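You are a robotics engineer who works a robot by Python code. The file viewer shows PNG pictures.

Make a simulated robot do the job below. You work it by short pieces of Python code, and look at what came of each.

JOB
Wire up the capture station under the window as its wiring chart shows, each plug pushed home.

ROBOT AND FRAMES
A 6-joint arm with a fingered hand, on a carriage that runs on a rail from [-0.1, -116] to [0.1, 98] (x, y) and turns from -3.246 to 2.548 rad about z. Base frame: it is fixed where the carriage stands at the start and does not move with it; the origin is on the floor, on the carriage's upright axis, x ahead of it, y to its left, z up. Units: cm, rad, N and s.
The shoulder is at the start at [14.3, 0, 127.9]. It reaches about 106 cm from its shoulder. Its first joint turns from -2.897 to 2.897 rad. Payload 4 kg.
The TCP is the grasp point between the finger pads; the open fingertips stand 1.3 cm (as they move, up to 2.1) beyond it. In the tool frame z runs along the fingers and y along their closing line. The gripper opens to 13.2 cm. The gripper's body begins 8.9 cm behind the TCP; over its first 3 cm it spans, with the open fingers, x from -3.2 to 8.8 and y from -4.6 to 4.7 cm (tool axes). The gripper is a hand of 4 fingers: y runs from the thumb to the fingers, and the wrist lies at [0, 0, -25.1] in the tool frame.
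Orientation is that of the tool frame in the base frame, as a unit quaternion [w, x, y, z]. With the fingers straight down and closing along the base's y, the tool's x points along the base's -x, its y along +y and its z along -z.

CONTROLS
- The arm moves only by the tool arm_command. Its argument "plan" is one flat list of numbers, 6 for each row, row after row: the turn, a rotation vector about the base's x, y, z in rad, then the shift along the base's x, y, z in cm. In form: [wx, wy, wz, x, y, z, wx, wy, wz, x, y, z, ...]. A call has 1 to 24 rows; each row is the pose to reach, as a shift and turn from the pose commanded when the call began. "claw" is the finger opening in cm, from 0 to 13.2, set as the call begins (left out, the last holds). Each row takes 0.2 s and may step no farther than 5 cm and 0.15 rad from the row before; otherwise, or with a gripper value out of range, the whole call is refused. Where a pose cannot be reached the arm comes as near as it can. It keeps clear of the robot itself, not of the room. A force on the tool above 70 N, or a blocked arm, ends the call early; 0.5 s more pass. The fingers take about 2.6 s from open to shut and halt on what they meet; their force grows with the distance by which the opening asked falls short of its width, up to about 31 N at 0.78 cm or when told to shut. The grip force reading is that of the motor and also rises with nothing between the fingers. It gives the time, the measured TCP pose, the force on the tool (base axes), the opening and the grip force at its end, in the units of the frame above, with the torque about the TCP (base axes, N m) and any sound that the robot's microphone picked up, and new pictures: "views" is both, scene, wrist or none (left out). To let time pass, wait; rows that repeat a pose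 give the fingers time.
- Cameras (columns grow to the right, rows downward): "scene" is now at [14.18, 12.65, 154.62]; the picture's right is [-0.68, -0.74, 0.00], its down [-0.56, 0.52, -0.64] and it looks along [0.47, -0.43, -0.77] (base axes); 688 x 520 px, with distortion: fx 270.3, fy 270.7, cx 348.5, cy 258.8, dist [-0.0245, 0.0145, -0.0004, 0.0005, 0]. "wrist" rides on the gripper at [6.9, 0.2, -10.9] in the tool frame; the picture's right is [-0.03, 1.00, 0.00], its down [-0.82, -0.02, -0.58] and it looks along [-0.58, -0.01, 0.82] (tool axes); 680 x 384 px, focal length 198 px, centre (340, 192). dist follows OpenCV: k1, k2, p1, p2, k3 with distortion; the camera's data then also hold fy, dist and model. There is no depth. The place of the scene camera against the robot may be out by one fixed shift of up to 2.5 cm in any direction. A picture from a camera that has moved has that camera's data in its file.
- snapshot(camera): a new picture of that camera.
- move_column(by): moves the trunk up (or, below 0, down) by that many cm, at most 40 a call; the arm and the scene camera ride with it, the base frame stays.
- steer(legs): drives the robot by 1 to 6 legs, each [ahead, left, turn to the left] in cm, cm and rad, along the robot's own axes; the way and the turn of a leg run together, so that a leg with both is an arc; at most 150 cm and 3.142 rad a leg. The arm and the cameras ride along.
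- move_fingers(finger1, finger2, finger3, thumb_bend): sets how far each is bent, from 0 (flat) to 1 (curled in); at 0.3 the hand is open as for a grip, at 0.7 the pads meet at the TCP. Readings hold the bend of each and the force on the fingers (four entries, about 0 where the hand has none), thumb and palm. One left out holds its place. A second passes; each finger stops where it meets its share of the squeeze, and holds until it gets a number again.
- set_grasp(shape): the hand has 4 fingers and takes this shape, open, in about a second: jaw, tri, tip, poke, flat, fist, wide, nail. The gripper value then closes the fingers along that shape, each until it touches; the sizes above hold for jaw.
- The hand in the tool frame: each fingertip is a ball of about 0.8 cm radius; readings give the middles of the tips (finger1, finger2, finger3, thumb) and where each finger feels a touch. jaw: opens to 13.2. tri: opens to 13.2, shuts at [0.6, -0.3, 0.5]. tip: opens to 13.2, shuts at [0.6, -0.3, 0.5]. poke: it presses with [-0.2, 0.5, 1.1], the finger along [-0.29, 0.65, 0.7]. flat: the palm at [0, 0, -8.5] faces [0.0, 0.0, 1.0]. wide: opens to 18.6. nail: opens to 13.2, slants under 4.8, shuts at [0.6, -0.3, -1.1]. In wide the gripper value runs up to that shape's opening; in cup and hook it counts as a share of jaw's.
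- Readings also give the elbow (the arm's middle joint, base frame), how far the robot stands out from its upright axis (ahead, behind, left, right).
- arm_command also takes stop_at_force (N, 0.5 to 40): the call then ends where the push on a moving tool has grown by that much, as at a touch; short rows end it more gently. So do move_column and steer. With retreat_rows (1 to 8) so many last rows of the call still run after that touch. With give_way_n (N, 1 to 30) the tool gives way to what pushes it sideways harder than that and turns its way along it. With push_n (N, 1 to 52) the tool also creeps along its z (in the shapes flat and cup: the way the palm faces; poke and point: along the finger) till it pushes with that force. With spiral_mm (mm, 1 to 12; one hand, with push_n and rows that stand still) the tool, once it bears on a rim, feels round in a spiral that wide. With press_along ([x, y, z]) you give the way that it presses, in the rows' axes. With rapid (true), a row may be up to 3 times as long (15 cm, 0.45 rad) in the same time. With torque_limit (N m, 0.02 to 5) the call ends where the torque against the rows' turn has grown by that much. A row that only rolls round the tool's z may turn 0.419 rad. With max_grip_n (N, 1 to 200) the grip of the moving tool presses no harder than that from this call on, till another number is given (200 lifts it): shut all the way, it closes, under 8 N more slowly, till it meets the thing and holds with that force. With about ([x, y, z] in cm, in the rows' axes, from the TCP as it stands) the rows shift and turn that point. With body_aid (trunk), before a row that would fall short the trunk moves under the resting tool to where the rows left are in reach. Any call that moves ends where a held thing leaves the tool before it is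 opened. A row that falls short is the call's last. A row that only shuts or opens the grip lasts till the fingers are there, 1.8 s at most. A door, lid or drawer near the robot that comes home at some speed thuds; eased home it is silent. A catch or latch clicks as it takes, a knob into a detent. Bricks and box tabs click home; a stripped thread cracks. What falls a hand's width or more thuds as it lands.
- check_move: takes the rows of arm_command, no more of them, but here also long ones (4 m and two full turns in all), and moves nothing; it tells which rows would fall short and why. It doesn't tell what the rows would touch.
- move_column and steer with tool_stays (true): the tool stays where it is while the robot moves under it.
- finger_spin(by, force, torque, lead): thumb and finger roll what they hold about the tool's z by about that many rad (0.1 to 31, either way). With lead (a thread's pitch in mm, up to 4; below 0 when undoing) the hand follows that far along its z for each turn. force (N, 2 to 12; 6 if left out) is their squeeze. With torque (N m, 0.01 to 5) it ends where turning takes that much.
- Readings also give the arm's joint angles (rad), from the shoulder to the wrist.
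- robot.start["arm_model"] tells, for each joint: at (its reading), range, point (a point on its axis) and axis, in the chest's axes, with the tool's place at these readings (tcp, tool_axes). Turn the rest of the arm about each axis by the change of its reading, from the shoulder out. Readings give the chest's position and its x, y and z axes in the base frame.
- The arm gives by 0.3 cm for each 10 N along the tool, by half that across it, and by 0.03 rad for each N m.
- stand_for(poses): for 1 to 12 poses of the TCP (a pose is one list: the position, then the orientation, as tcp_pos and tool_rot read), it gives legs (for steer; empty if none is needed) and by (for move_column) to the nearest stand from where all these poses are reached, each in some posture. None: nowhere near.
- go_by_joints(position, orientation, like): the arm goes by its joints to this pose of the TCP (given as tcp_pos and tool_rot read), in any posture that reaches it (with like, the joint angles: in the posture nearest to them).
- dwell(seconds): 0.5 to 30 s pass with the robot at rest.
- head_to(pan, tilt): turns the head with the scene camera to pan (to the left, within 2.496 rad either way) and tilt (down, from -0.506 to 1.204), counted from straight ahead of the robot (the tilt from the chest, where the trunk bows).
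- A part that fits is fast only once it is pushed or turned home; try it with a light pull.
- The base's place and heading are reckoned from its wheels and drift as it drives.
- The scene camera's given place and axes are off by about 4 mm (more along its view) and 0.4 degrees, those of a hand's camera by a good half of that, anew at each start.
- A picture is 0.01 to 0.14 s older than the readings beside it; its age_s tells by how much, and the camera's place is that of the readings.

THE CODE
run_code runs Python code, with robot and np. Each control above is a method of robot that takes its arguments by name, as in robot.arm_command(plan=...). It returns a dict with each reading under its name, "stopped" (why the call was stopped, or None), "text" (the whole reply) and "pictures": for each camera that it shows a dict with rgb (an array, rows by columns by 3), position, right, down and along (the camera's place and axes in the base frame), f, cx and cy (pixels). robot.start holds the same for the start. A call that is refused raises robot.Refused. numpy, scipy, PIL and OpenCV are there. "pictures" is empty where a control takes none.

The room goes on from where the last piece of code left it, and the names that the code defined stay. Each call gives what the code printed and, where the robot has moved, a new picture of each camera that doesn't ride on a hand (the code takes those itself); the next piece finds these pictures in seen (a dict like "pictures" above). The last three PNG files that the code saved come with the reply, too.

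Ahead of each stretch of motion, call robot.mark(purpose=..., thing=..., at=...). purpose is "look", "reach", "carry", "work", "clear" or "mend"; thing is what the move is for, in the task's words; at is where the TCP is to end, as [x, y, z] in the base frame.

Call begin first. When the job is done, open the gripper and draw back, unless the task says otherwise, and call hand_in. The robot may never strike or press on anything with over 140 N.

Request:
begin()

```text
The code runs in /workdir/runs/start0.
time_s: 0.0
tcp_pos: [35.18, -57.18, 112.8]
tool_rot: [0.0, 0.0, 1.0, 0.001]
ft_force: [-0.3, 0.2, -0.1]
ft_torque: [-0.02, 0.02, 0.01]
gripper_width: 13.17
gripper_force: 0.1
shape: jaw
bend: [0.3, 0.3, 0.3, 0.3]
finger forces: [0.0, 0.0, 0.1, 0.0, 0.0, 0.1]
fingertips: [[1.79, 7.46, 0.52], [-1.82, 7.43, 0.53], [-1.84, -7.39, 0.56], [1.78, -7.35, 0.5]]
joint angles: [1.22, 0.668, 0.0, 1.59, 0.0, 0.883, -2.791]
elbow: [23.95, -27.88, 158.66]
trunk travel left (down, up): [-59.4, 3.4]
robot x, y, heading: [0.19, 0.31, 0.002]
stands out: [40.7, 30.0, 121.0, 139.0]
chest position: [14.33, 0.04, 127.92]
chest axes: [[1.0, 0.0, 0.0], [0.0, 1.0, 0.0], [0.0, 0.0, 1.0]]
head pan, tilt: [-0.744, 0.874]
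at 0 s; pictures: scene
```

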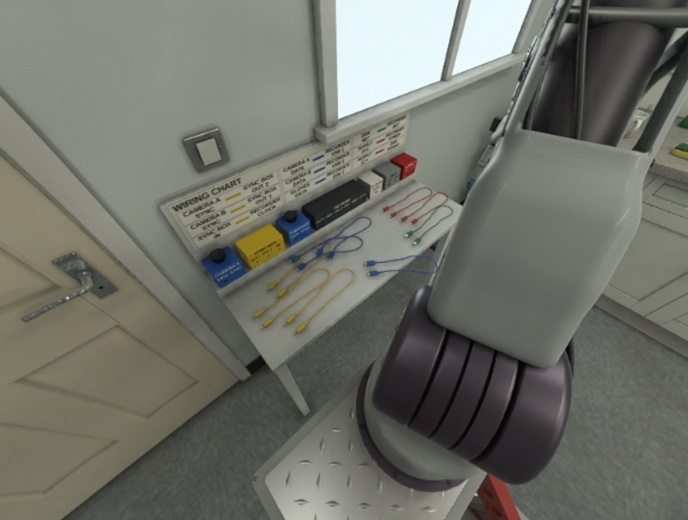

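```python
import numpy as np, cv2, json, os
from PIL import Image
print(robot.start.keys())
for k,v in robot.start.items():
    if k not in('pictures',): print(k, v)
p=robot.start['pictures']['scene']
print({k:v for k,v in p.items() if k!='rgb'})
r=robot.snapshot(camera='wrist')
print(r['text'])
w=r['pictures']['wrist']
print({k:v for k,v in w.items() if k!='rgb'})
Image.fromarray(w['rgb']).resize((1360,768),Image.LANCZOS).save('w0.png')
im=Image.fromarray(p['rgb']).crop((140,90,480,380)).resize((1360,1160),Image.LANCZOS); im.save('s0.png')
print(os.getcwd(), os.listdir('.'))
```

```text
dict_keys(['stopped', 'text', 'time_s', 'tcp_pos', 'tool_rot', 'ft_force', 'ft_torque', 'gripper_width', 'gripper_force', 'shape', 'bend', 'finger forces', 'fingertips', 'joint angles', 'elbow', 'trunk travel left (down, up)', 'robot x, y, heading', 'stands out', 'chest position', 'chest axes', 'head pan, tilt', 'pictures', 'arm_model'])
stopped None
text time_s: 0.0
tcp_pos: [35.18, -57.18, 112.8]
tool_rot: [0.0, 0.0, 1.0, 0.001]
ft_force: [-0.3, 0.2, -0.1]
ft_torque: [-0.02, 0.02, 0.01]
gripper_width: 13.17
gripper_force: 0.1
shape: jaw
bend: [0.3, 0.3, 0.3, 0.3]
finger forces: [0.0, 0.0, 0.1, 0.0, 0.0, 0.1]
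fingertips: [[1.79, 7.46, 0.52], [-1.82, 7.43, 0.53], [-1.84, -7.39, 0.56], [1.78, -7.35, 0.5]]
joint angles: [1.22, 0.668, 0.0, 1.59, 0.0, 0.883, -2.791]
elbow: [23.95, -27.88, 158.66]
trunk travel left (down, up): [-59.4, 3.4]
robot x, y, heading: [0.19, 0.31, 0.002]
stands out: [40.7, 30.0, 121.0, 139.0]
chest position: [14.33, 0.04, 127.92]
chest axes: [[1.0, 0.0, 0.0], [0.0, 1.0, 0.0], [0.0, 0.0, 1.0]]
head pan, tilt: [-0.744, 0.874]
time_s 0.0
tcp_pos [35.18, -57.18, 112.8]
tool_rot [0.0, 0.0, 1.0, 0.001]
ft_force [-0.3, 0.2, -0.1]
ft_torque [-0.02, 0.02, 0.01]
gripper_width 13.17
gripper_force 0.1
shape jaw
bend [0.3, 0.3, 0.3, 0.3]
finger forces [0.0, 0.0, 0.1, 0.0, 0.0, 0.1]
fingertips [[1.79, 7.46, 0.52], [-1.82, 7.43, 0.53], [-1.84, -7.39, 0.56], [1.78, -7.35, 0.5]]
joint angles [1.22, 0.668, 0.0, 1.59, 0.0, 0.883, -2.791]
elbow [23.95, -27.88, 158.66]
trunk travel left (down, up) [-59.4, 3.4]
robot x, y, heading [0.19, 0.31, 0.002]
stands out [40.7, 30.0, 121.0, 139.0]
chest position [14.33, 0.04, 127.92]
chest axes [[1.0, 0.0, 0.0], [0.0, 1.0, 0.0], [0.0, 0.0, 1.0]]
head pan, tilt [-0.744, 0.874]
arm_model {'at': [1.22016, 0.66829, 0.0, 1.59069, 0.0, 0.88244, -2.79096], 'range': [[-2.86234, 2.86234], [-1.46608, 2.05949], [0.0, 0.0], [0.03491, 2.56563], [-2.86234, 2.86234], [-2.00713, 2.00713], [-3.00197, 3.00197]], 'point': [[0.0, 0.0, -16.25], [0.0, 0.0, 0.0], [2.71, -7.4, 9.98], [10.1, -27.63, 30.8], [14.17, -38.74, 26.25], [20.95, -57.29, 10.0], [20.95, -57.29, 3.0]], 'axis': [[0.0, 0.0, -1.0], [0.9392, 0.3435, 0.0], [0.0, 0.0, 0.0], [0.9392, 0.3435, 0.0], [0.2653, -0.7253, -0.6352], [0.9392, 0.3435, 0.0], [0.0, 0.0, -1.0]], 'slides': [False, False, False, False, False, False, False], 'tcp': [20.95, -57.29, -15.13], 'tool_axes': [[-1.0, 0.0, 0.0], [0.0, 1.0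, 0.0], [0.0, 0.0, -1.0]]}
{'position': array([ 14.18,  12.65, 154.62]), 'right': array([-0.677, -0.736,  0.   ]), 'down': array([-0.5646,  0.5193, -0.6415]), 'along': array([ 0.4722, -0.4343, -0.7671]), 'f': 270.3, 'cx': 348.5, 'cy': 258.8, 'fy': 270.7, 'dist': array([-0.0245,  0.0145, -0.0004,  0.0005,  0.    ]), 'model': 'radial', 'age_s': 0.027}
taken
{'position': array([ 28.28, -57.18, 123.74]), 'right': array([ 2.420e-02,  9.997e-01, -6.000e-04]), 'down': array([ 0.8159, -0.0195,  0.5779]), 'along': array([ 0.5777, -0.0145, -0.8162]), 'f': 198.4, 'cx': 340.0, 'cy': 192.0, 'age_s': 0.049}
/workdir/runs/start0 ['now.json', '.link', 's0.png', '.new', '.mark', '.shown', 'printed.txt', 'w0.png', 'pics']
at 0 s; pictures: w0.png, s0.png
```

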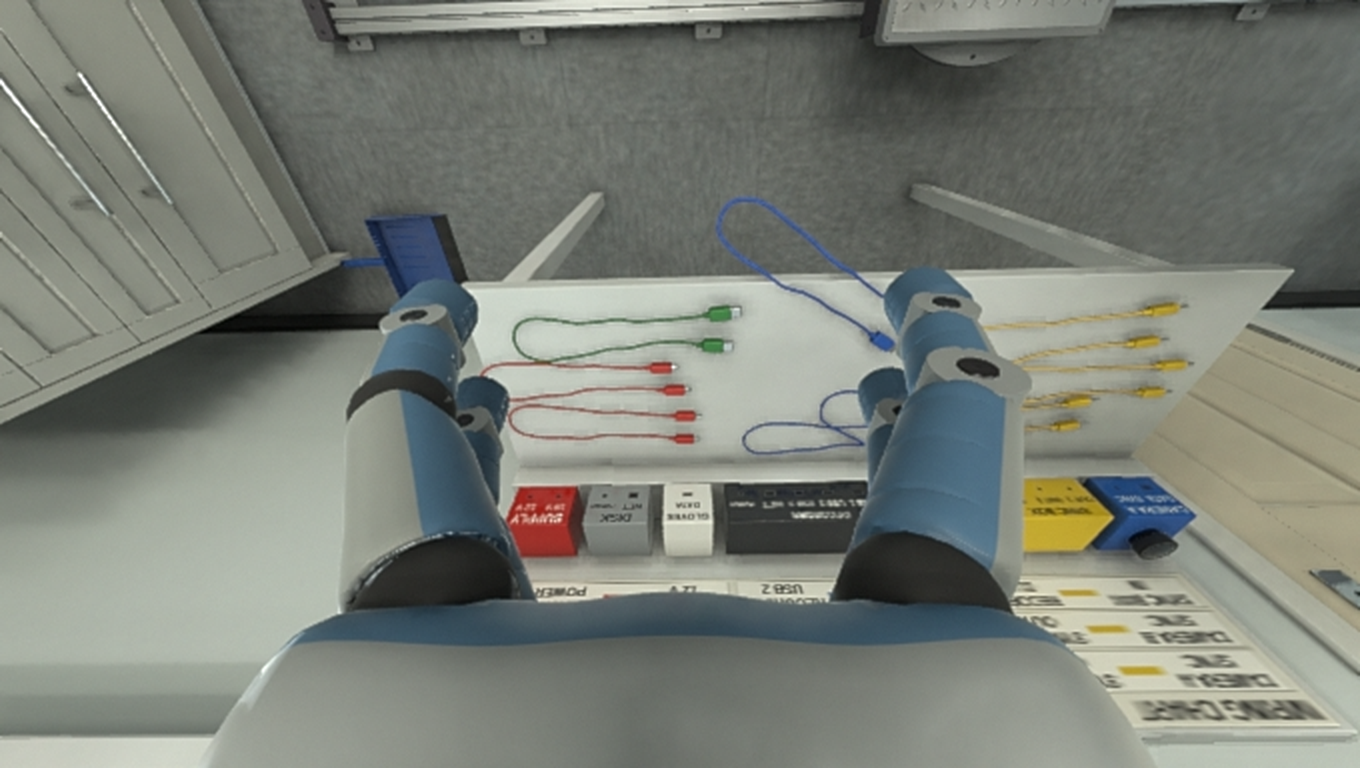

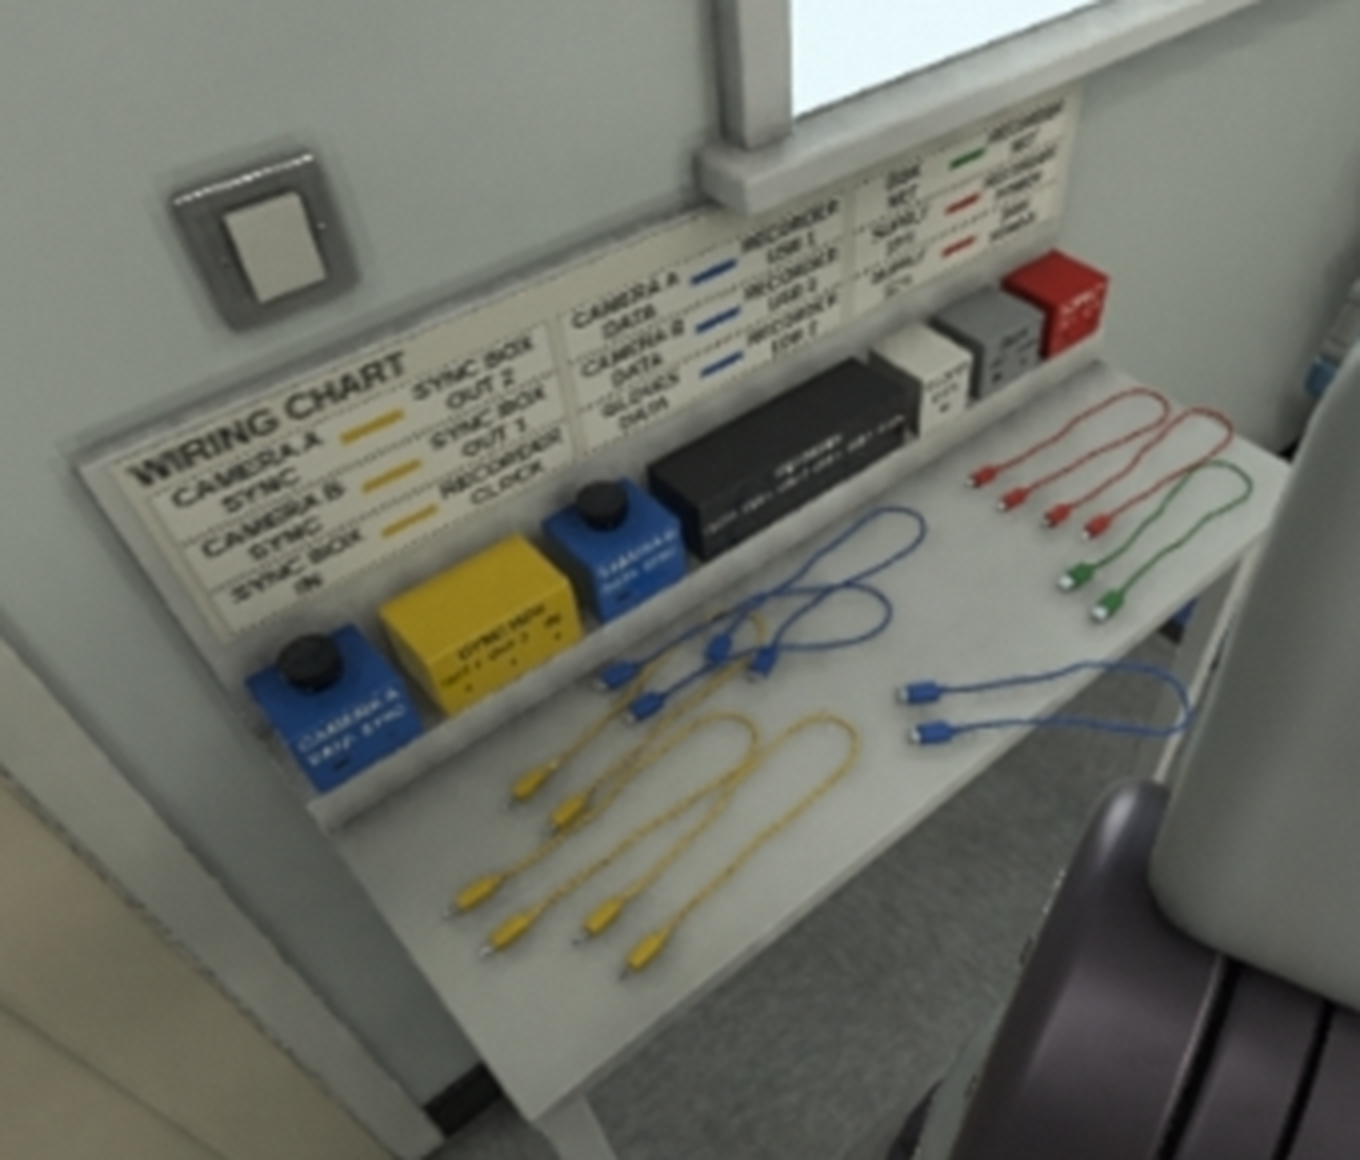

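```python
from scipy.spatial.transform import Rotation as Rot
from scipy.optimize import least_squares
lib='''
import numpy as np, cv2
from PIL import Image, ImageDraw
from scipy.spatial.transform import Rotation as Rot
def camR(p): return np.array([p['right'],p['down'],p['along']],float)
def Kof(p): return np.array([[p['f'],0,p['cx']],[0,p.get('fy',p['f']),p['cy']],[0,0,1.]])
def ray(p,uv):
    uv=np.array(uv,float).reshape(-1,1,2)
    n=cv2.undistortPoints(uv,Kof(p),np.array(p.get('dist',np.zeros(5)),float)).reshape(-1,2)
    d=np.c_[n,np.ones(len(n))]@camR(p)
    d/=np.linalg.norm(d,axis=1)[:,None]
    return d if len(d)>1 else d[0]
def proj(p,X):
    X=np.array(X,float).reshape(-1,3)
    c=(X-np.array(p['position']))@camR(p).T
    x=c[:,0]/c[:,2]; y=c[:,1]/c[:,2]
    k1,k2,p1,p2,k3=p.get('dist',np.zeros(5))
    r2=x*x+y*y; k=1+k1*r2+k2*r2*r2+k3*r2**3
    xd=x*k+2*p1*x*y+p2*(r2+2*x*x); yd=y*k+p1*(r2+2*y*y)+2*p2*x*y
    o=np.c_[p['f']*xd+p['cx'],p.get('fy',p['f'])*yd+p['cy']]
    return o if len(o)>1 else o[0]
def hit(p,uv,ax,val):
    d=np.atleast_2d(ray(p,uv)); o=np.array(p['position'])
    X=o+d*((val-o[ax])/d[:,ax])[:,None]
    return X if len(X)>1 else X[0]
def tri(obs):
    A=np.zeros((3,3));b=np.zeros(3)
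    for p,uv in obs:
        d=ray(p,uv);M=np.eye(3)-np.outer(d,d);A+=M;b+=M@np.array(p['position'])
    X=np.linalg.solve(A,b)
    return X,[np.round(proj(p,X)-np.array(uv),1) for p,uv in obs]
def q2R(q): return Rot.from_quat([q[1],q[2],q[3],q[0]])
def R2q(R):
    q=R.as_quat(); return [float(q[3]),float(q[0]),float(q[1]),float(q[2])]
def crop(p,box,s,name,grid=0,marks=None,rot=False,gain=1.0):
    rgb=p['rgb'] if isinstance(p,dict) else p
    x0,y0,x1,y1=[int(v) for v in box]
    a=np.clip(rgb.astype(float)*gain,0,255).astype(np.uint8)
    im=Image.fromarray(a).crop((x0,y0,x1,y1)).resize((int((x1-x0)*s),int((y1-y0)*s)),Image.BICUBIC)
    d=ImageDraw.Draw(im)
    if grid:
        for x in range((x0//grid+1)*grid,x1,grid):
            X=(x-x0+.5)*s; d.line([X,0,X,8],fill=(255,0,255)); d.text((X+2,8),str(x),fill=(255,0,255))
            for y in range((y0//grid+1)*grid,y1,grid):
                Y=(y-y0+.5)*s; d.point([(X,Y),(X+1,Y),(X,Y+1),(X+1,Y+1)],fill=(255,0,255))
        for y in range((y0//grid+1)*grid,y1,grid):
            Y=(y-y0+.5)*s; d.line([0,Y,8,Y],fill=(255,0,255)); d.text((10,Y-5),str(y),fill=(255,0,255))
    if marks is not None:
        for u,v in np.atleast_2d(marks):
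            X=(u-x0+.5)*s;Y=(v-y0+.5)*s
            d.line([X-5,Y,X+5,Y],fill=(0,255,0)); d.line([X,Y-5,X,Y+5],fill=(0,255,0))
    if rot: im=im.rotate(180)
    if name: im.save(name)
    return im
def ortho(p,ax,val,ur,vr,ppc,name=None,gain=1.0,step=5):
    # plane z=val (ax=2): columns = -y, rows = -x ; plane x=val (ax=0): columns=-y, rows=-z
    us=np.arange(ur[1],ur[0],-1/ppc); vs=np.arange(vr[1],vr[0],-1/ppc)
    U,V=np.meshgrid(us,vs)
    X=np.stack([V,U,np.full_like(U,val)],-1) if ax==2 else np.stack([np.full_like(U,val),U,V],-1)
    uv=proj(p,X.reshape(-1,3)).reshape(*U.shape,2).astype(np.float32)
    a=cv2.remap(p['rgb'],uv[...,0],uv[...,1],cv2.INTER_CUBIC)
    im=Image.fromarray(np.clip(a.astype(float)*gain,0,255).astype(np.uint8)); d=ImageDraw.Draw(im)
    if step:
        for u in np.arange(np.ceil(ur[0]/step)*step,ur[1],step):
            Xp=(ur[1]-u)*ppc; d.line([Xp,0,Xp,8],fill=(255,0,255)); d.text((Xp+2,8),'%g'%u,fill=(255,0,255))
            for v in np.arange(np.ceil(vr[0]/step)*step,vr[1],step):
                Yp=(vr[1]-v)*ppc; d.point([(Xp,Yp),(Xp+1,Yp),(Xp,Yp+1),(Xp+1,Yp+1)],fill=(255,0,255))
        for v in np.arange(np.ceil(vr[0]/step)*step,vr[1],step):
            Yp=(vr[1]-v)*ppc; d.line([0,Yp,8,Yp],fill=(255,0,255)); d.text((10,Yp-5),'%g'%v,fill=(255,0,255))
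    if name: im.save(name)
    return im
'''
open('lib.py','w').write(lib); exec(lib)
S0=p; W0=w
def s(u,v): return (140+u/4-.5,90+v/4-.5)
def ww(u,v): return (u/2-.5,v/2-.5)
for n,a,b in [('table corner front-left',s(535,1118),ww(1293,269)),('green1',s(1106,604),ww(720,313)),('green2',s(1078,575),ww(714,346)),('red near',s(1098,525),ww(661,368)),('red far',s(985,475),ww(685,439)),('yel near',s(645,952),ww(1162,310)),('yel2',s(603,918),ww(1142,342)),('yel far',s(532,784),ww(1067,426)),('camA knob',s(310,655),ww(1155,546)),('supply top corner',s(1108,275),ww(510,525)),('camA front bottom left',s(328,790),ww(1152,478))]:
    print(n,*[np.round(x,1) for x in tri([(S0,a),(W0,b)])])
```

```text
table corner front-left [45.3 11.5 79.6] [[ 0.4  0.6]
 [-0.3  0.8]]
green1 [ 48.3 -53.2  81.6] [[0.4 0.5]
 [0.  1.1]]
green2 [ 52.3 -53.8  82.1] [[ 0.3  0.4]
 [-0.   0.8]]
red near [ 55.2 -60.4  82.4] [[ 0.3  0.6]
 [-0.   1.1]]
red far [ 67.7 -57.7  82.3] [[ 0.4  1.1]
 [-0.2  1.8]]
yel near [49.7 -1.  80.5] [[ 0.4  0.6]
 [-0.2  0.9]]
yel2 [54.1 -0.3 80.3] [[ 0.5  0.7]
 [-0.2  1. ]]
yel far [67.6 -2.8 80.9] [[ 0.6  1. ]
 [-0.1  1.3]]
camA knob [79.5  5.9 93. ] [[1.2 2.8]
 [0.3 3.5]]
supply top corner [ 72.5 -80.6  93.2] [[ 0.1  2.3]
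 [-1.5  3.7]]
camA front bottom left [74.7 10.1 84.8] [[0.9 1.7]
 [0.  2. ]]
at 0 s; pictures: none, as the robot has not moved
```

```python
ortho(W0,2,81.5,(-85,15),(30,76),14,'o1.png')
ortho(S0,2,81.0,(-85,15),(30,76),14,'o2.png')
ortho(S0,0,84,(-85,15),(85,125),14,'o3.png',gain=1.3)
```

```text
at 0 s; pictures: o1.png, o2.png, o3.png
```

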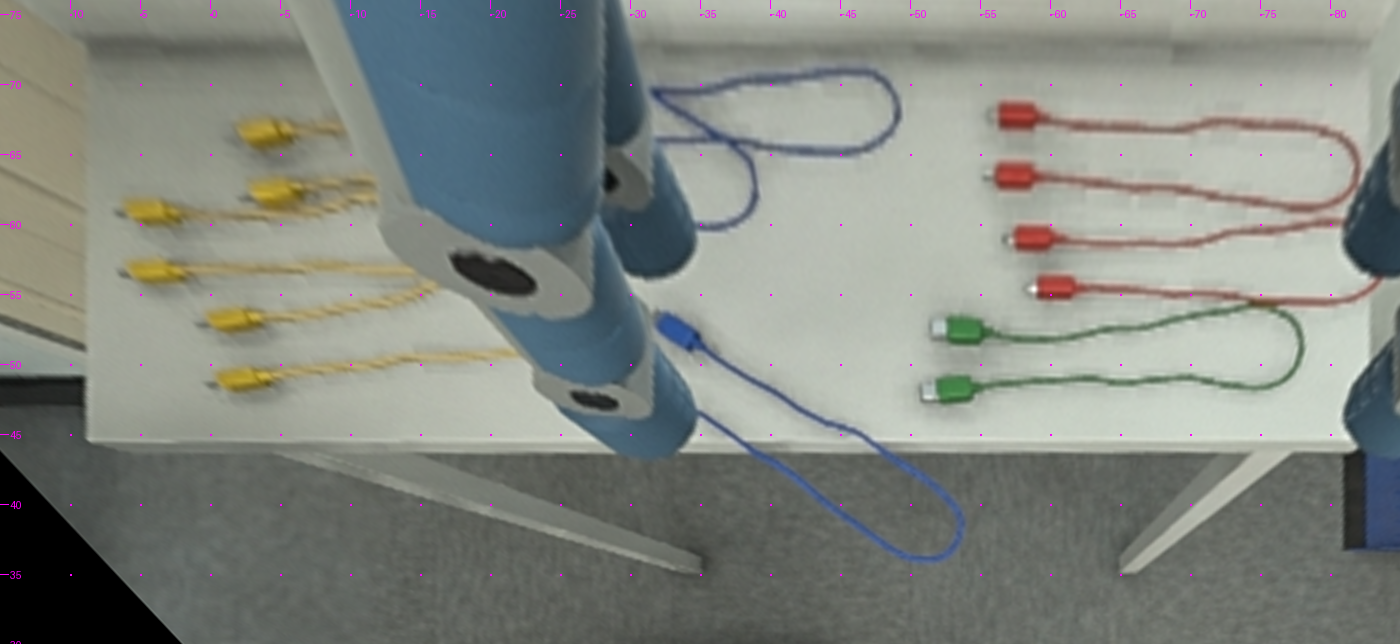

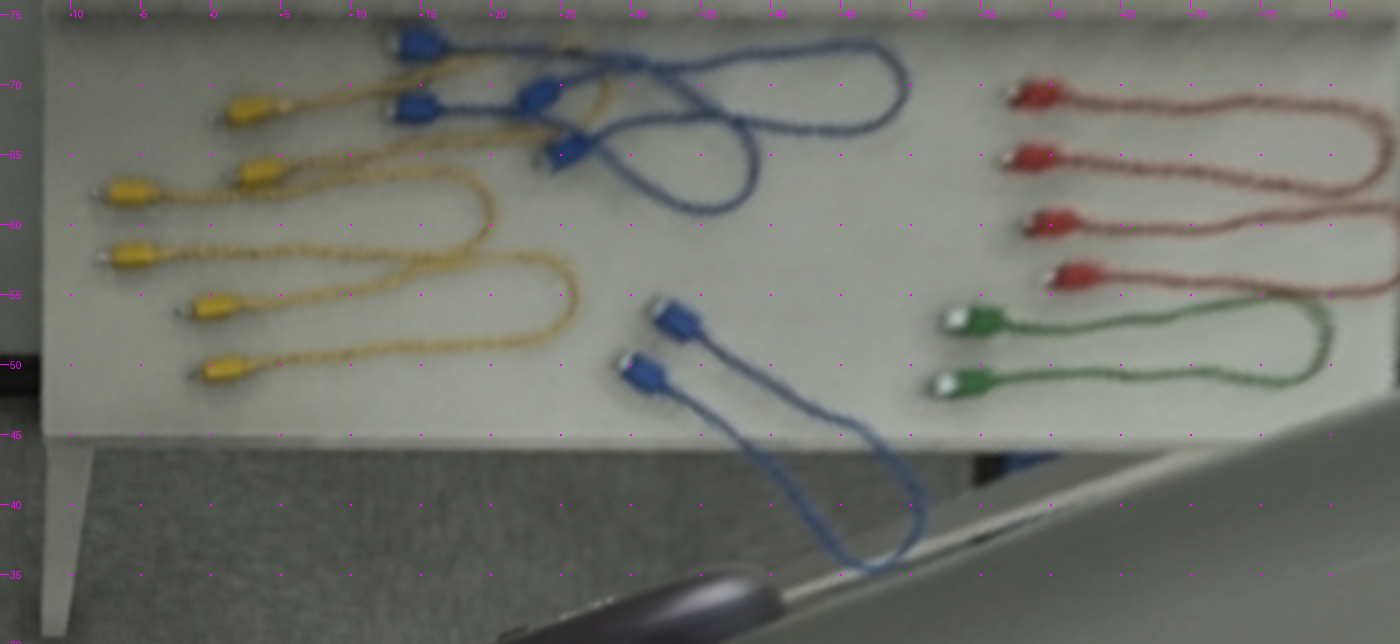

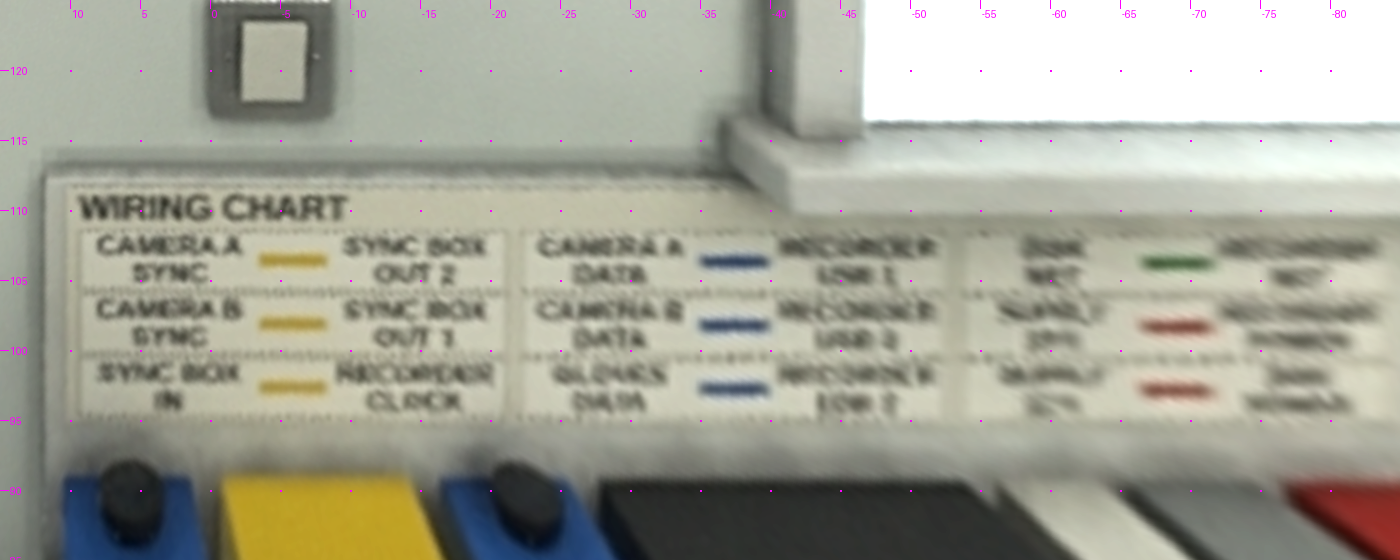

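```python
lib2='''
AM=robot.start['arm_model']
def fk(q,chest):
    R=np.eye(3); t=np.zeros(3); pts=[]
    for i in range(7):
        a=np.array(AM['axis'][i]); p=np.array(AM['point'][i])
        pts.append(R@p+t+chest)
        if np.linalg.norm(a)<.5: continue
        Ri=Rot.from_rotvec(a/np.linalg.norm(a)*(q[i]-AM['at'][i])).as_matrix()
        t=R@(p-Ri@p)+t; R=R@Ri
    return R@np.array(AM['tcp'])+t+chest, R@np.array(AM['tool_axes']).T, pts
def ik(pos,R,chest,q0):
    idx=[0,1,3,4,5,6]
    def f(x):
        q=np.zeros(7); q[idx]=x
        P,Rm,_=fk(q,chest)
        return np.r_[P-pos,30*Rot.from_matrix(Rm@R.as_matrix().T).as_rotvec()]
    s=least_squares(f,np.array(q0)[idx],method='lm')
    q=np.zeros(7); q[idx]=s.x
    mg=min(min(q[i]-AM['range'][i][0],AM['range'][i][1]-q[i]) for i in idx)
    return q,np.linalg.norm(s.fun),mg
R0=Rot.from_matrix(np.diag([-1.,1,-1]))
def ori(yaw,tilt,roll=0):
    # degrees. yaw: heading of the plug (0=+x); tilt: fingers lean to the heading; roll about the heading
    return Rot.from_euler('z',yaw,degrees=True)*Rot.from_euler('x',roll,degrees=True)*Rot.from_euler('y',-tilt,degrees=True)*R0
'''
open('lib2.py','w').write(lib2); exec(lib2)
print(ori(0,30).as_matrix().round(2))
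for cz in (127.9,110):
  for cy in (-40,-60,-80,-90):
    print('chest',cy,cz)
    for n,P,yaw in [('pickR',(65,-58,82),90),('pickG',(48,-53,82),90),('pickB',(66,-25,82),100),('pickY',(55,3,82),95),('ins-80',(71,-80,87),0),('ins-50',(71,-50,87),0),('ins7',(71,7,87),0)]:
        ch=np.array([14.33,cy,cz]); j1=-np.arctan2(P[1]-cy,P[0]-14.3)
        q,e,mg=ik(np.array(P),ori(yaw,25),ch,[j1,.6,0,1.6,0,.9,-1.57-j1-np.radians(yaw)])
        print('  ',n,q.round(2),round(e,2),round(mg,2))
```

```text
[[-0.87  0.    0.5 ]
 [ 0.    1.    0.  ]
 [-0.5   0.   -0.87]]
chest -40 127.9
   pickR [ 0.51  1.22  0.    1.56  0.62  0.68 -4.21] 0.0 -1.2
   pickG [ 0.61  1.12  0.    2.09  4.25 -0.4  -8.01] 0.0 -5.01
   pickB [-0.08  1.18  0.    1.72  1.02  0.51 -4.2 ] 0.0 -1.2
   pickY [-0.66  1.17  0.    1.75 -1.49 -0.36 -1.03] 0.0 0.82
   ins-80 [ 0.72  1.15  0.    1.52  1.14  0.31 -3.36] 0.0 -0.36
   ins-50 [ 0.21  1.02  0.    1.99 -0.3  -0.31 -1.48] 0.0 0.58
   ins7 [-0.8   1.22  0.    1.32 -0.84  0.42 -0.02] 0.0 0.84
chest -60 127.9
   pickR [ 0.17  1.16  0.    1.79  1.05  0.5  -4.32] 0.0 -1.32
   pickG [ 0.11  1.14  0.    2.28 -1.12 -0.48 -2.19] 0.0 0.29
   pickB [-0.43  1.23  0.    1.53  1.05  0.49 -3.86] 0.0 -0.85
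   pickY [-0.9   1.35  0.    1.19  0.83  0.4  -3.07] 0.0 -0.07
   ins-80 [ 0.41  1.04  0.    1.89 -0.71 -0.26 -1.25] 0.0 0.67
   ins-50 [-0.21  1.02  0.    1.99  0.3  -0.31 -1.66] 0.0 0.58
   ins7 [-0.97  1.7   0.    0.2  -0.42  0.98 -0.42] 2.31 0.17
chest -80 127.9
   pickR [-0.22  1.17  0.    1.77 -1.78 -0.44 -1.1 ] 0.0 0.79
   pickG [-0.45  1.13  0.    2.19 -0.84 -0.53 -1.88] 0.0 0.38
   pickB [-0.69  1.4   0.    1.04  0.72  0.59 -3.21] 0.0 -0.2
   pickY [-1.05  1.76  0.    0.2   0.33  0.75 -2.36] 5.22 0.16
   ins-80 [-0.    1.02  0.    2.02  0.   -0.33 -1.57] 0.0 0.55
   ins-50 [-0.58  1.08  0.    1.74  1.35 -0.24 -2.38] 0.0 0.62
   ins7 [-1.07  1.69  0.    0.2  -0.46  0.78 -0.31] 15.99 0.17
chest -90 127.9
   pickR [-0.4   1.19  0.    1.67 -1.8  -0.41 -0.89] 0.0 0.87
   pickG [-0.66  1.13  0.    2.05 -0.85 -0.46 -1.63] 0.0 0.52
   pickB [-0.79  1.66  0.    0.44  0.48  0.84 -2.81] 0.0 0.19
   pickY [-1.11  1.76  0.    0.2   0.32  0.63 -2.29] 12.53 0.16
   ins-80 [-0.21  1.02  0.    1.99  0.3  -0.31 -1.66] 0.0 0.58
   ins-50 [-0.72  1.15  0.    1.52 -1.14  0.31  0.22] 0.0 0.91
   ins7 [-1.11  1.69  0.    0.2  -0.47  0.69 -0.27] 23.35 0.17
chest -40 110
   pickR [ 0.51  0.86  0.    1.72  0.51  0.85 -4.05] 0.0 -1.05
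   pickG [ 0.61  0.67  0.    2.26  0.68  0.58 -4.4 ] 0.0 -1.4
   pickB [-0.08  0.8   0.    1.87  0.76  0.65 -3.89] 0.0 -0.89
   pickY [-0.66  0.79  0.    1.91  1.09  0.41 -3.58] 0.0 -0.58
   ins-80 [ 0.72  0.82  0.    1.62  0.69  0.45 -2.87] 0.0 0.13
   ins-50 [ 0.21  0.62  0.    2.09  1.54  0.09 -3.3 ] 0.0 -0.3
   ins7 [-0.8   0.91  0.    1.43 -0.59  0.57 -0.31] 0.0 1.14
chest -60 110
   pickR [ 0.17  0.77  0.    1.95  0.77  0.64 -3.98] 0.0 -0.98
   pickG [ 0.11  0.62  0.    2.47  1.36  0.44 -4.59] 0.0 -1.59
   pickB [-0.43  0.87  0.    1.69  0.79  0.61 -3.55] 0.0 -0.55
   pickY [-0.9   1.01  0.    1.37  0.62  0.52 -2.84] 0.0 0.17
   ins-80 [ 0.41  0.66  0.    2.    1.12  0.19 -3.06] 0.0 -0.06
   ins-50 [-0.21  0.62  0.    2.09 -1.54  0.09  0.16] 0.0 0.47
   ins7 [-0.97  1.48  0.    0.2  -0.38  1.21 -0.52] 0.69 0.17
chest -80 110
   pickR [-0.22  0.78  0.    1.93  0.95  0.53 -3.78] 0.0 -0.78
   pickG [-0.45  0.64  0.    2.37 -7.68 -0.4   5.02] 0.0 -4.82
   pickB [-0.69  1.07  0.    1.24  0.6   0.7  -3.06] 0.0 -0.06
   pickY [-1.05  1.55  0.    0.2   0.28  1.   -2.28] 2.61 0.17
   ins-80 [-0.    0.6   0.    2.13  0.   -0.03 -1.57] 0.0 0.44
   ins-50 [-0.58  0.72  0.    1.84 -0.86  0.31 -0.2 ] 0.0 0.73
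   ins7 [-1.07  1.5   0.    0.2  -0.42  0.97 -0.4 ] 14.2 0.17
chest -90 110
   pickR [-0.4   0.82  0.    1.83  0.94  0.5  -3.58] 0.0 -0.58
   pickG [-0.66  0.68  0.    2.22 -1.46 -0.34 -0.97] 0.0 0.35
   pickB [-0.79  1.25  0.    0.82  0.47  0.86 -2.79] 0.0 0.21
   pickY [-1.11  1.56  0.    0.2   0.27  0.84 -2.22] 9.78 0.17
   ins-80 [-0.21  0.62  0.    2.09 -1.54  0.09  0.16] 0.0 0.47
   ins-50 [-0.72  0.82  0.    1.62 -0.69  0.45 -0.27] 0.0 0.94
   ins7 [-1.11  1.51  0.    0.2  -0.43  0.85 -0.35] 21.45 0.17
at 0 s; pictures: none, as the robot has not moved
```

```python
lib3='''
import pickle
ST={'r':robot.start}
PICS={}
def keep(r,show=True):
    if 'tcp_pos' in r: ST['r']=r
    if show: brief(r)
    return r
def brief(r):
    print('t',r['time_s'],'stop',r['stopped'],'tcp',r['tcp_pos'],'F',r['ft_force'],'T',r['ft_torque'],'w',r['gripper_width'],'gf',r['gripper_force'],'q',r['joint angles'])
    known=set(robot.start.keys())
    ex={k:v for k,v in r.items() if k not in known}
    if ex: print('   ',ex)
def cur():
    r=ST['r']; return np.array(r['tcp_pos'],float), q2R(r['tool_rot'])
def snap(name=None,cam='wrist'):
    p=robot.snapshot(camera=cam)['pictures'][cam]
    p=dict(p); p['tcp'],p['R']=cur(); p['tips']=np.array(ST['r']['fingertips']); p['base']=ST['r']['robot x, y, heading']
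    if name:
        PICS[name]=p
        pickle.dump(p,open('pic_%s.pkl'%name,'wb'))
    return p
'''
open('lib3.py','w').write(lib3); exec(lib3)
robot.mark(purpose='reach',thing='red power cable',at=[50,-60,108])
plan=[]
for i in range(1,5):
    a=i/4; plan+= [0,0,0,14.8*a,-2.8*a,-4.8*a]
r=keep(robot.arm_command(plan=plan))
snap('a1')
r=keep(robot.set_grasp(shape='tip')); print(r['text'])
p=snap('a2')
crop(PICS['a1'],(0,0,680,384),2,'w1.png',rot=True);crop(p,(0,0,680,384),2,'w2.png',rot=True)
```

```text
t 1.4 stop None tcp [50.22, -60.0, 107.98] F [-0.9, -0.5, 1.1] T [0.0, 0.03, -0.02] w 13.17 gf 0.0 q [1.031, 0.925, 0.0, 1.22, -0.002, 0.998, -2.601]
    {"joints allow a turn about the tool's z of": [5.585, -0.349]}
t 2.2 stop None tcp [50.21, -59.97, 107.98] F [0.0, -0.4, -0.6] T [-0.02, 0.01, -0.02] w 13.17 gf 0.0 q [1.031, 0.923, 0.0, 1.223, 0.0, 0.995, -2.602]
time_s: 2.2
tcp_pos: [50.21, -59.97, 107.98]
tool_rot: [0.0, 0.0, 1.0, 0.001]
ft_force: [0.0, -0.4, -0.6]
ft_torque: [-0.02, 0.01, -0.02]
gripper_width: 13.17
gripper_force: 0.0
shape: tip
bend: [0.3, 0.3, 0.3, 0.3]
finger forces: [0.0, 0.0, 0.0, 0.1, 0.1, 0.0]
fingertips: [[1.79, 7.46, 0.52], [-1.82, 7.43, 0.53], [-1.84, -7.39, 0.56], [1.78, -7.35, 0.5]]
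joint angles: [1.031, 0.923, 0.0, 1.223, 0.0, 0.995, -2.602]
elbow: [32.91, -31.05, 150.18]
trunk travel left (down, up): [-59.4, 3.4]
robot x, y, heading: [0.19, 0.31, 0.002]
stands out: [56.1, 30.0, 121.0, 139.0]
chest position: [14.33, 0.04, 127.92]
chest axes: [[1.0, 0.0, 0.0], [0.0, 1.0, 0.0], [0.0, 0.0, 1.0]]
head pan, tilt: [-0.744, 0.874]
at 2 s; pictures: scene, w1.png, w2.png
```

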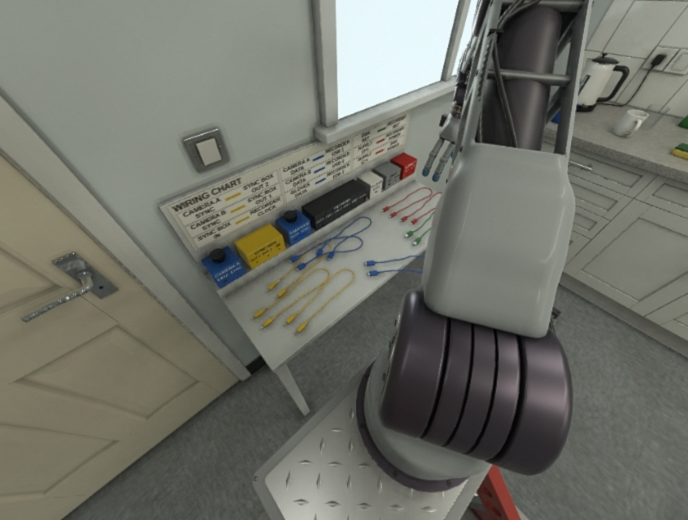

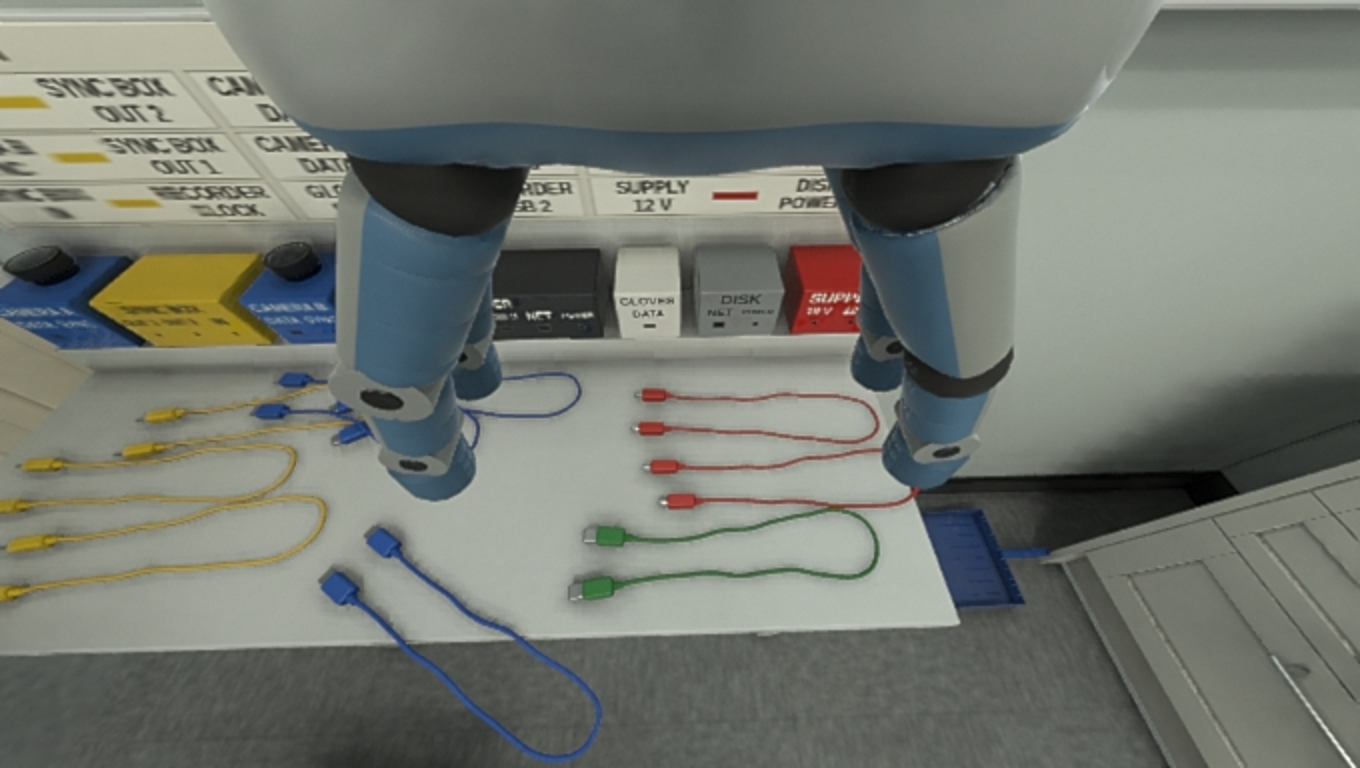

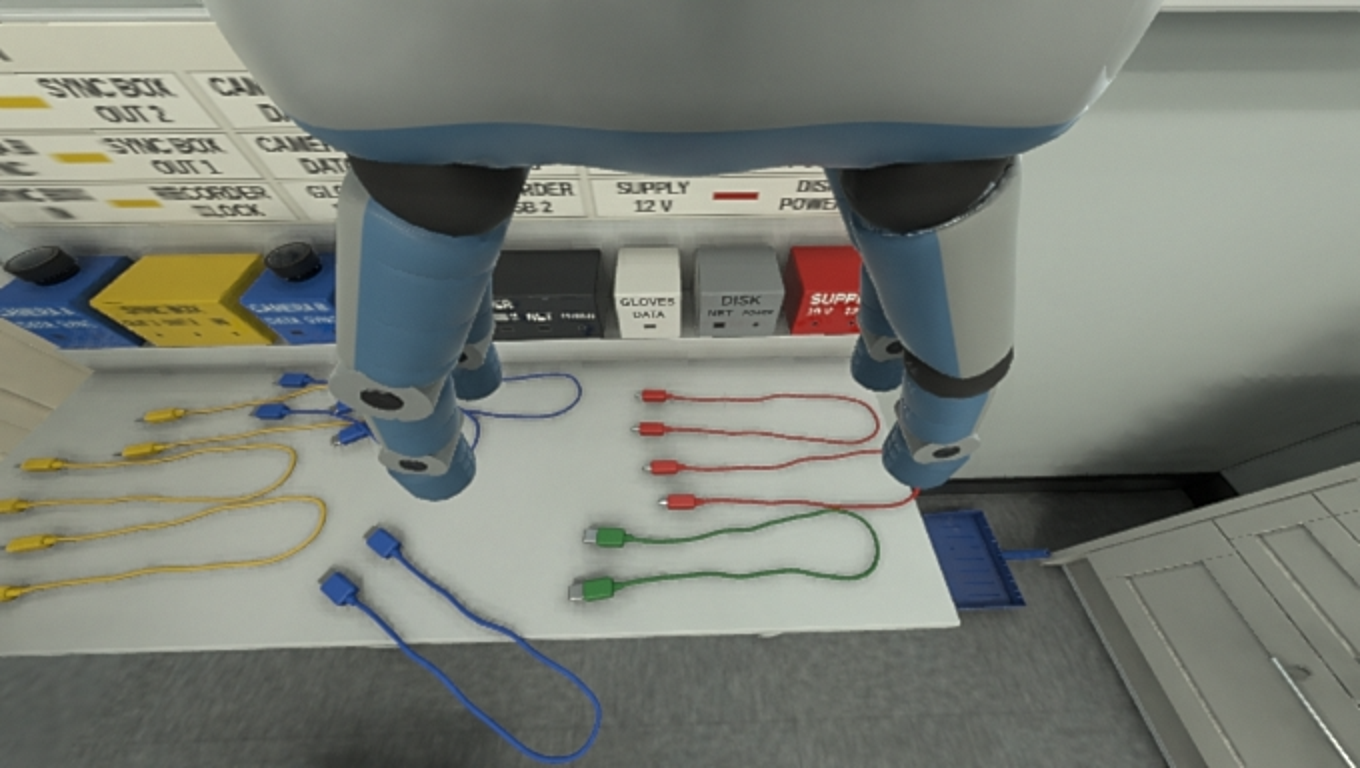

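```python
robot.mark(purpose='reach',thing='red power cable',at=[50,-60,108])
r=keep(robot.steer(legs=[[0,-66,0]],tool_stays=True)); print(r['text'])
robot.mark(purpose='look',thing='wiring chart and cables',at=[50,-60,108])
r=keep(robot.head_to(pan=0.15,tilt=0.8))
S1=snap('s1','scene'); p=snap('a3')
crop(S1,(140,120,560,400),3,'s1.png');crop(p,(0,0,680,384),2,'w2.png',rot=True)
```

```text
t 15.6 stop None tcp [50.0, -58.89, 107.92] F [-0.3, -0.1, 0.5] T [0.03, -0.04, 0.01] w 13.17 gf 0.0 q [-0.162, 0.353, 0.0, 2.398, 0.0, 0.391, -1.408]
time_s: 15.6
tcp_pos: [50.0, -58.89, 107.92]
tool_rot: [0.0, -0.006, 1.0, 0.001]
ft_force: [-0.3, -0.1, 0.5]
ft_torque: [0.03, -0.04, 0.01]
gripper_width: 13.17
gripper_force: 0.0
shape: tip
bend: [0.3, 0.3, 0.3, 0.3]
finger forces: [0.1, 0.0, 0.0, 0.0, 0.0, 0.1]
fingertips: [[1.79, 7.46, 0.52], [-1.82, 7.43, 0.53], [-1.84, -7.39, 0.56], [1.78, -7.35, 0.5]]
joint angles: [-0.162, 0.353, 0.0, 2.398, 0.0, 0.391, -1.408]
elbow: [32.23, -62.12, 166.51]
trunk travel left (down, up): [-59.4, 3.4]
robot x, y, heading: [0.01, -65.11, 0.012]
stands out: [55.7, 30.0, 186.5, 73.8]
chest position: [14.14, -65.25, 127.94]
chest axes: [[0.9999, 0.0119, 0.0], [-0.0119, 0.9999, 0.0002], [0.0, -0.0002, 1.0]]
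head pan, tilt: [-0.744, 0.874]
t 17.2 stop None tcp [50.0, -58.86, 107.92] F [-0.1, -0.3, 0.4] T [0.01, 0.01, 0.0] w 13.17 gf 0.0 q [-0.162, 0.353, 0.0, 2.398, 0.0, 0.391, -1.408]
at 17 s; pictures: scene, s1.png, w2.png
```

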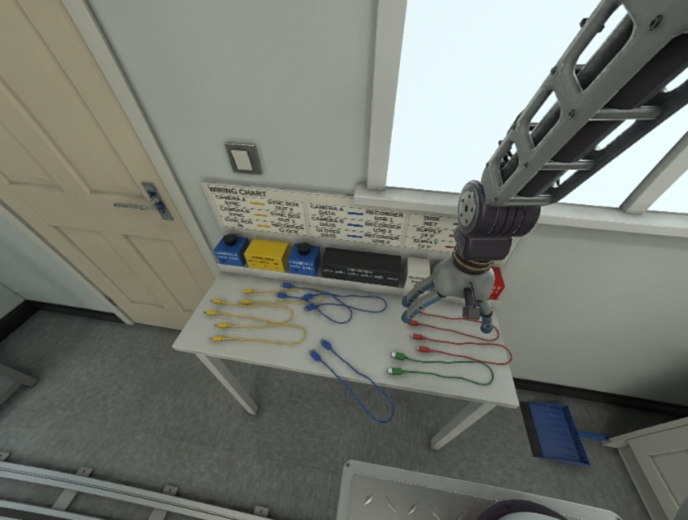

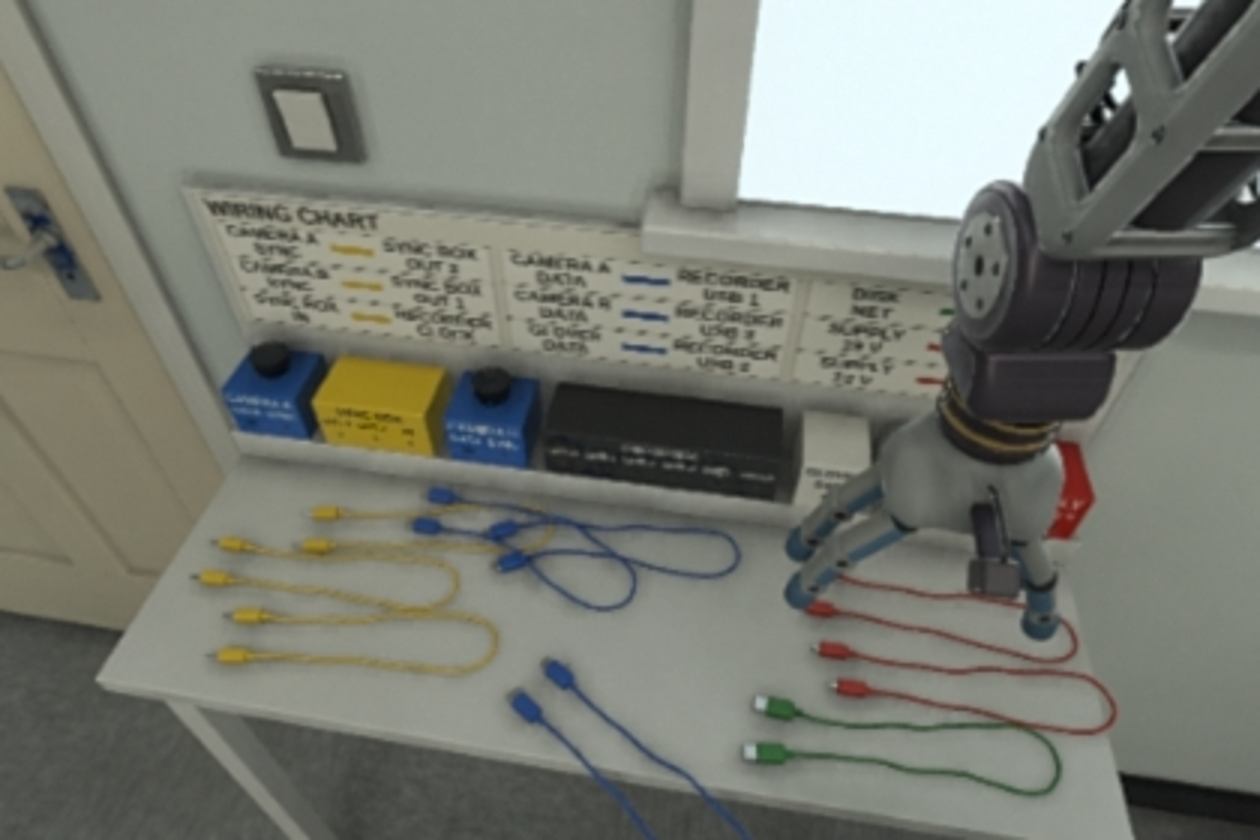

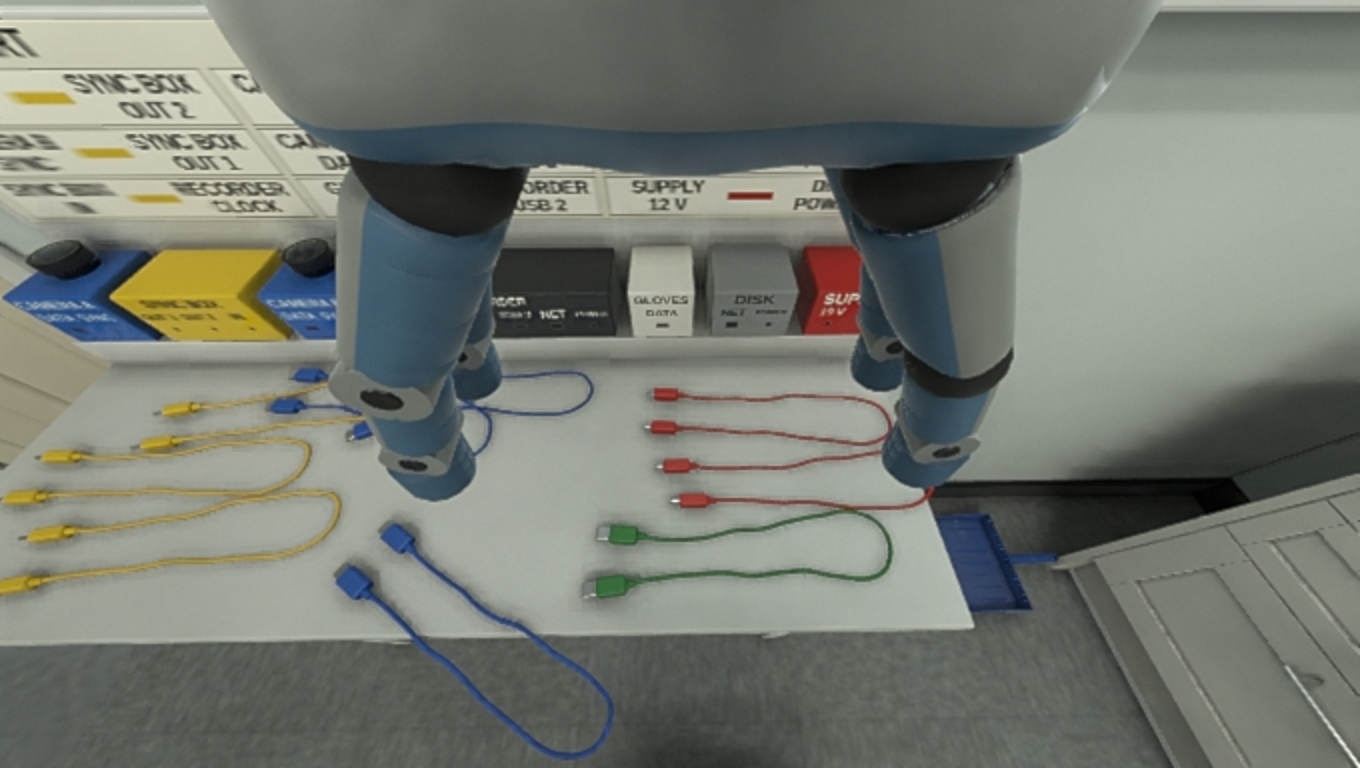

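```python
PICS['W0']=W0
crop(PICS['W0'],(300,140,390,260),9,'c1.png',grid=10)
crop(PICS['a2'],(300,75,400,250),7,'c2.png',grid=10)
crop(PICS['a3'],(300,75,400,250),7,'c3.png',grid=10)
from scipy import ndimage as ndi
def colmask(rgb,c):
    a=rgb.astype(float); R,G,B=a[...,0],a[...,1],a[...,2]
    if c=='r': return (R-np.maximum(G,B))/(R+10)
    if c=='g': return (G-np.maximum(R,B))/(G+10)
    if c=='b': return (B-np.maximum(G,R))/(B+10)
    if c=='y': return (np.minimum(R,G)-B)/(G+10)
def blobs(p,c,th,k=3):
    m=colmask(p['rgb'],c)>th
    m=ndi.binary_opening(m,np.ones((k,k)))
    L,n=ndi.label(m); out=[]
    for i in range(1,n+1):
        yy,xx=np.nonzero(L==i); out.append((xx.mean(),yy.mean(),len(xx)))
    return out
for n in ('W0','a2','a3'):
    for c,th in (('r',.35),('g',.2)):
        print(n,c,[(round(u,1),round(v,1),a,hit(PICS[n],(u,v),2,82).round(1).tolist()) for u,v,a in blobs(PICS[n],c,th) if a<300])
```

```text
W0 r [(np.float64(329.6), np.float64(183.6), 48, [55.2, -60.5, 82.0]), (np.float64(336.7), np.float64(194.9), 46, [58.7, -58.8, 82.0]), (np.float64(342.0), np.float64(207.5), 36, [63.0, -57.5, 82.0]), (np.float64(342.0), np.float64(219.0), 41, [67.3, -57.6, 82.0])]
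W0 g [(np.float64(359.0), np.float64(156.4), 79, [48.0, -53.3, 82.0]), (np.float64(355.3), np.float64(172.0), 75, [52.0, -54.1, 82.0])]
a2 r [(np.float64(338.1), np.float64(132.6), 102, [55.6, -60.5, 82.0]), (np.float64(221.0), np.float64(137.0), 9, [55.9, -82.8, 82.0]), (np.float64(346.3), np.float64(149.9), 94, [59.1, -58.9, 82.0]), (np.float64(353.0), np.float64(168.8), 78, [63.4, -57.6, 82.0]), (np.float64(352.1), np.float64(185.5), 69, [67.6, -57.7, 82.0]), (np.float64(253.5), np.float64(231.0), 12, [81.4, -83.7, 82.0])]
a2 g [(np.float64(379.2), np.float64(89.2), 176, [48.5, -53.4, 82.0]), (np.float64(373.0), np.float64(114.6), 149, [52.5, -54.1, 82.0])]
a3 r [(np.float64(331.7), np.float64(133.1), 102, [55.7, -60.5, 82.0]), (np.float64(214.6), np.float64(136.6), 15, [56.0, -82.9, 82.0]), (np.float64(340.7), np.float64(150.5), 79, [59.2, -58.9, 82.0]), (np.float64(347.3), np.float64(169.5), 72, [63.5, -57.5, 82.0]), (np.float64(346.0), np.float64(186.4), 73, [67.8, -57.8, 82.0])]
a3 g [(np.float64(371.8), np.float64(90.6), 189, [48.6, -53.5, 82.0]), (np.float64(366.3), np.float64(115.9), 140, [52.6, -54.2, 82.0])]
at 17 s; pictures: c1.png, c2.png, c3.png
```

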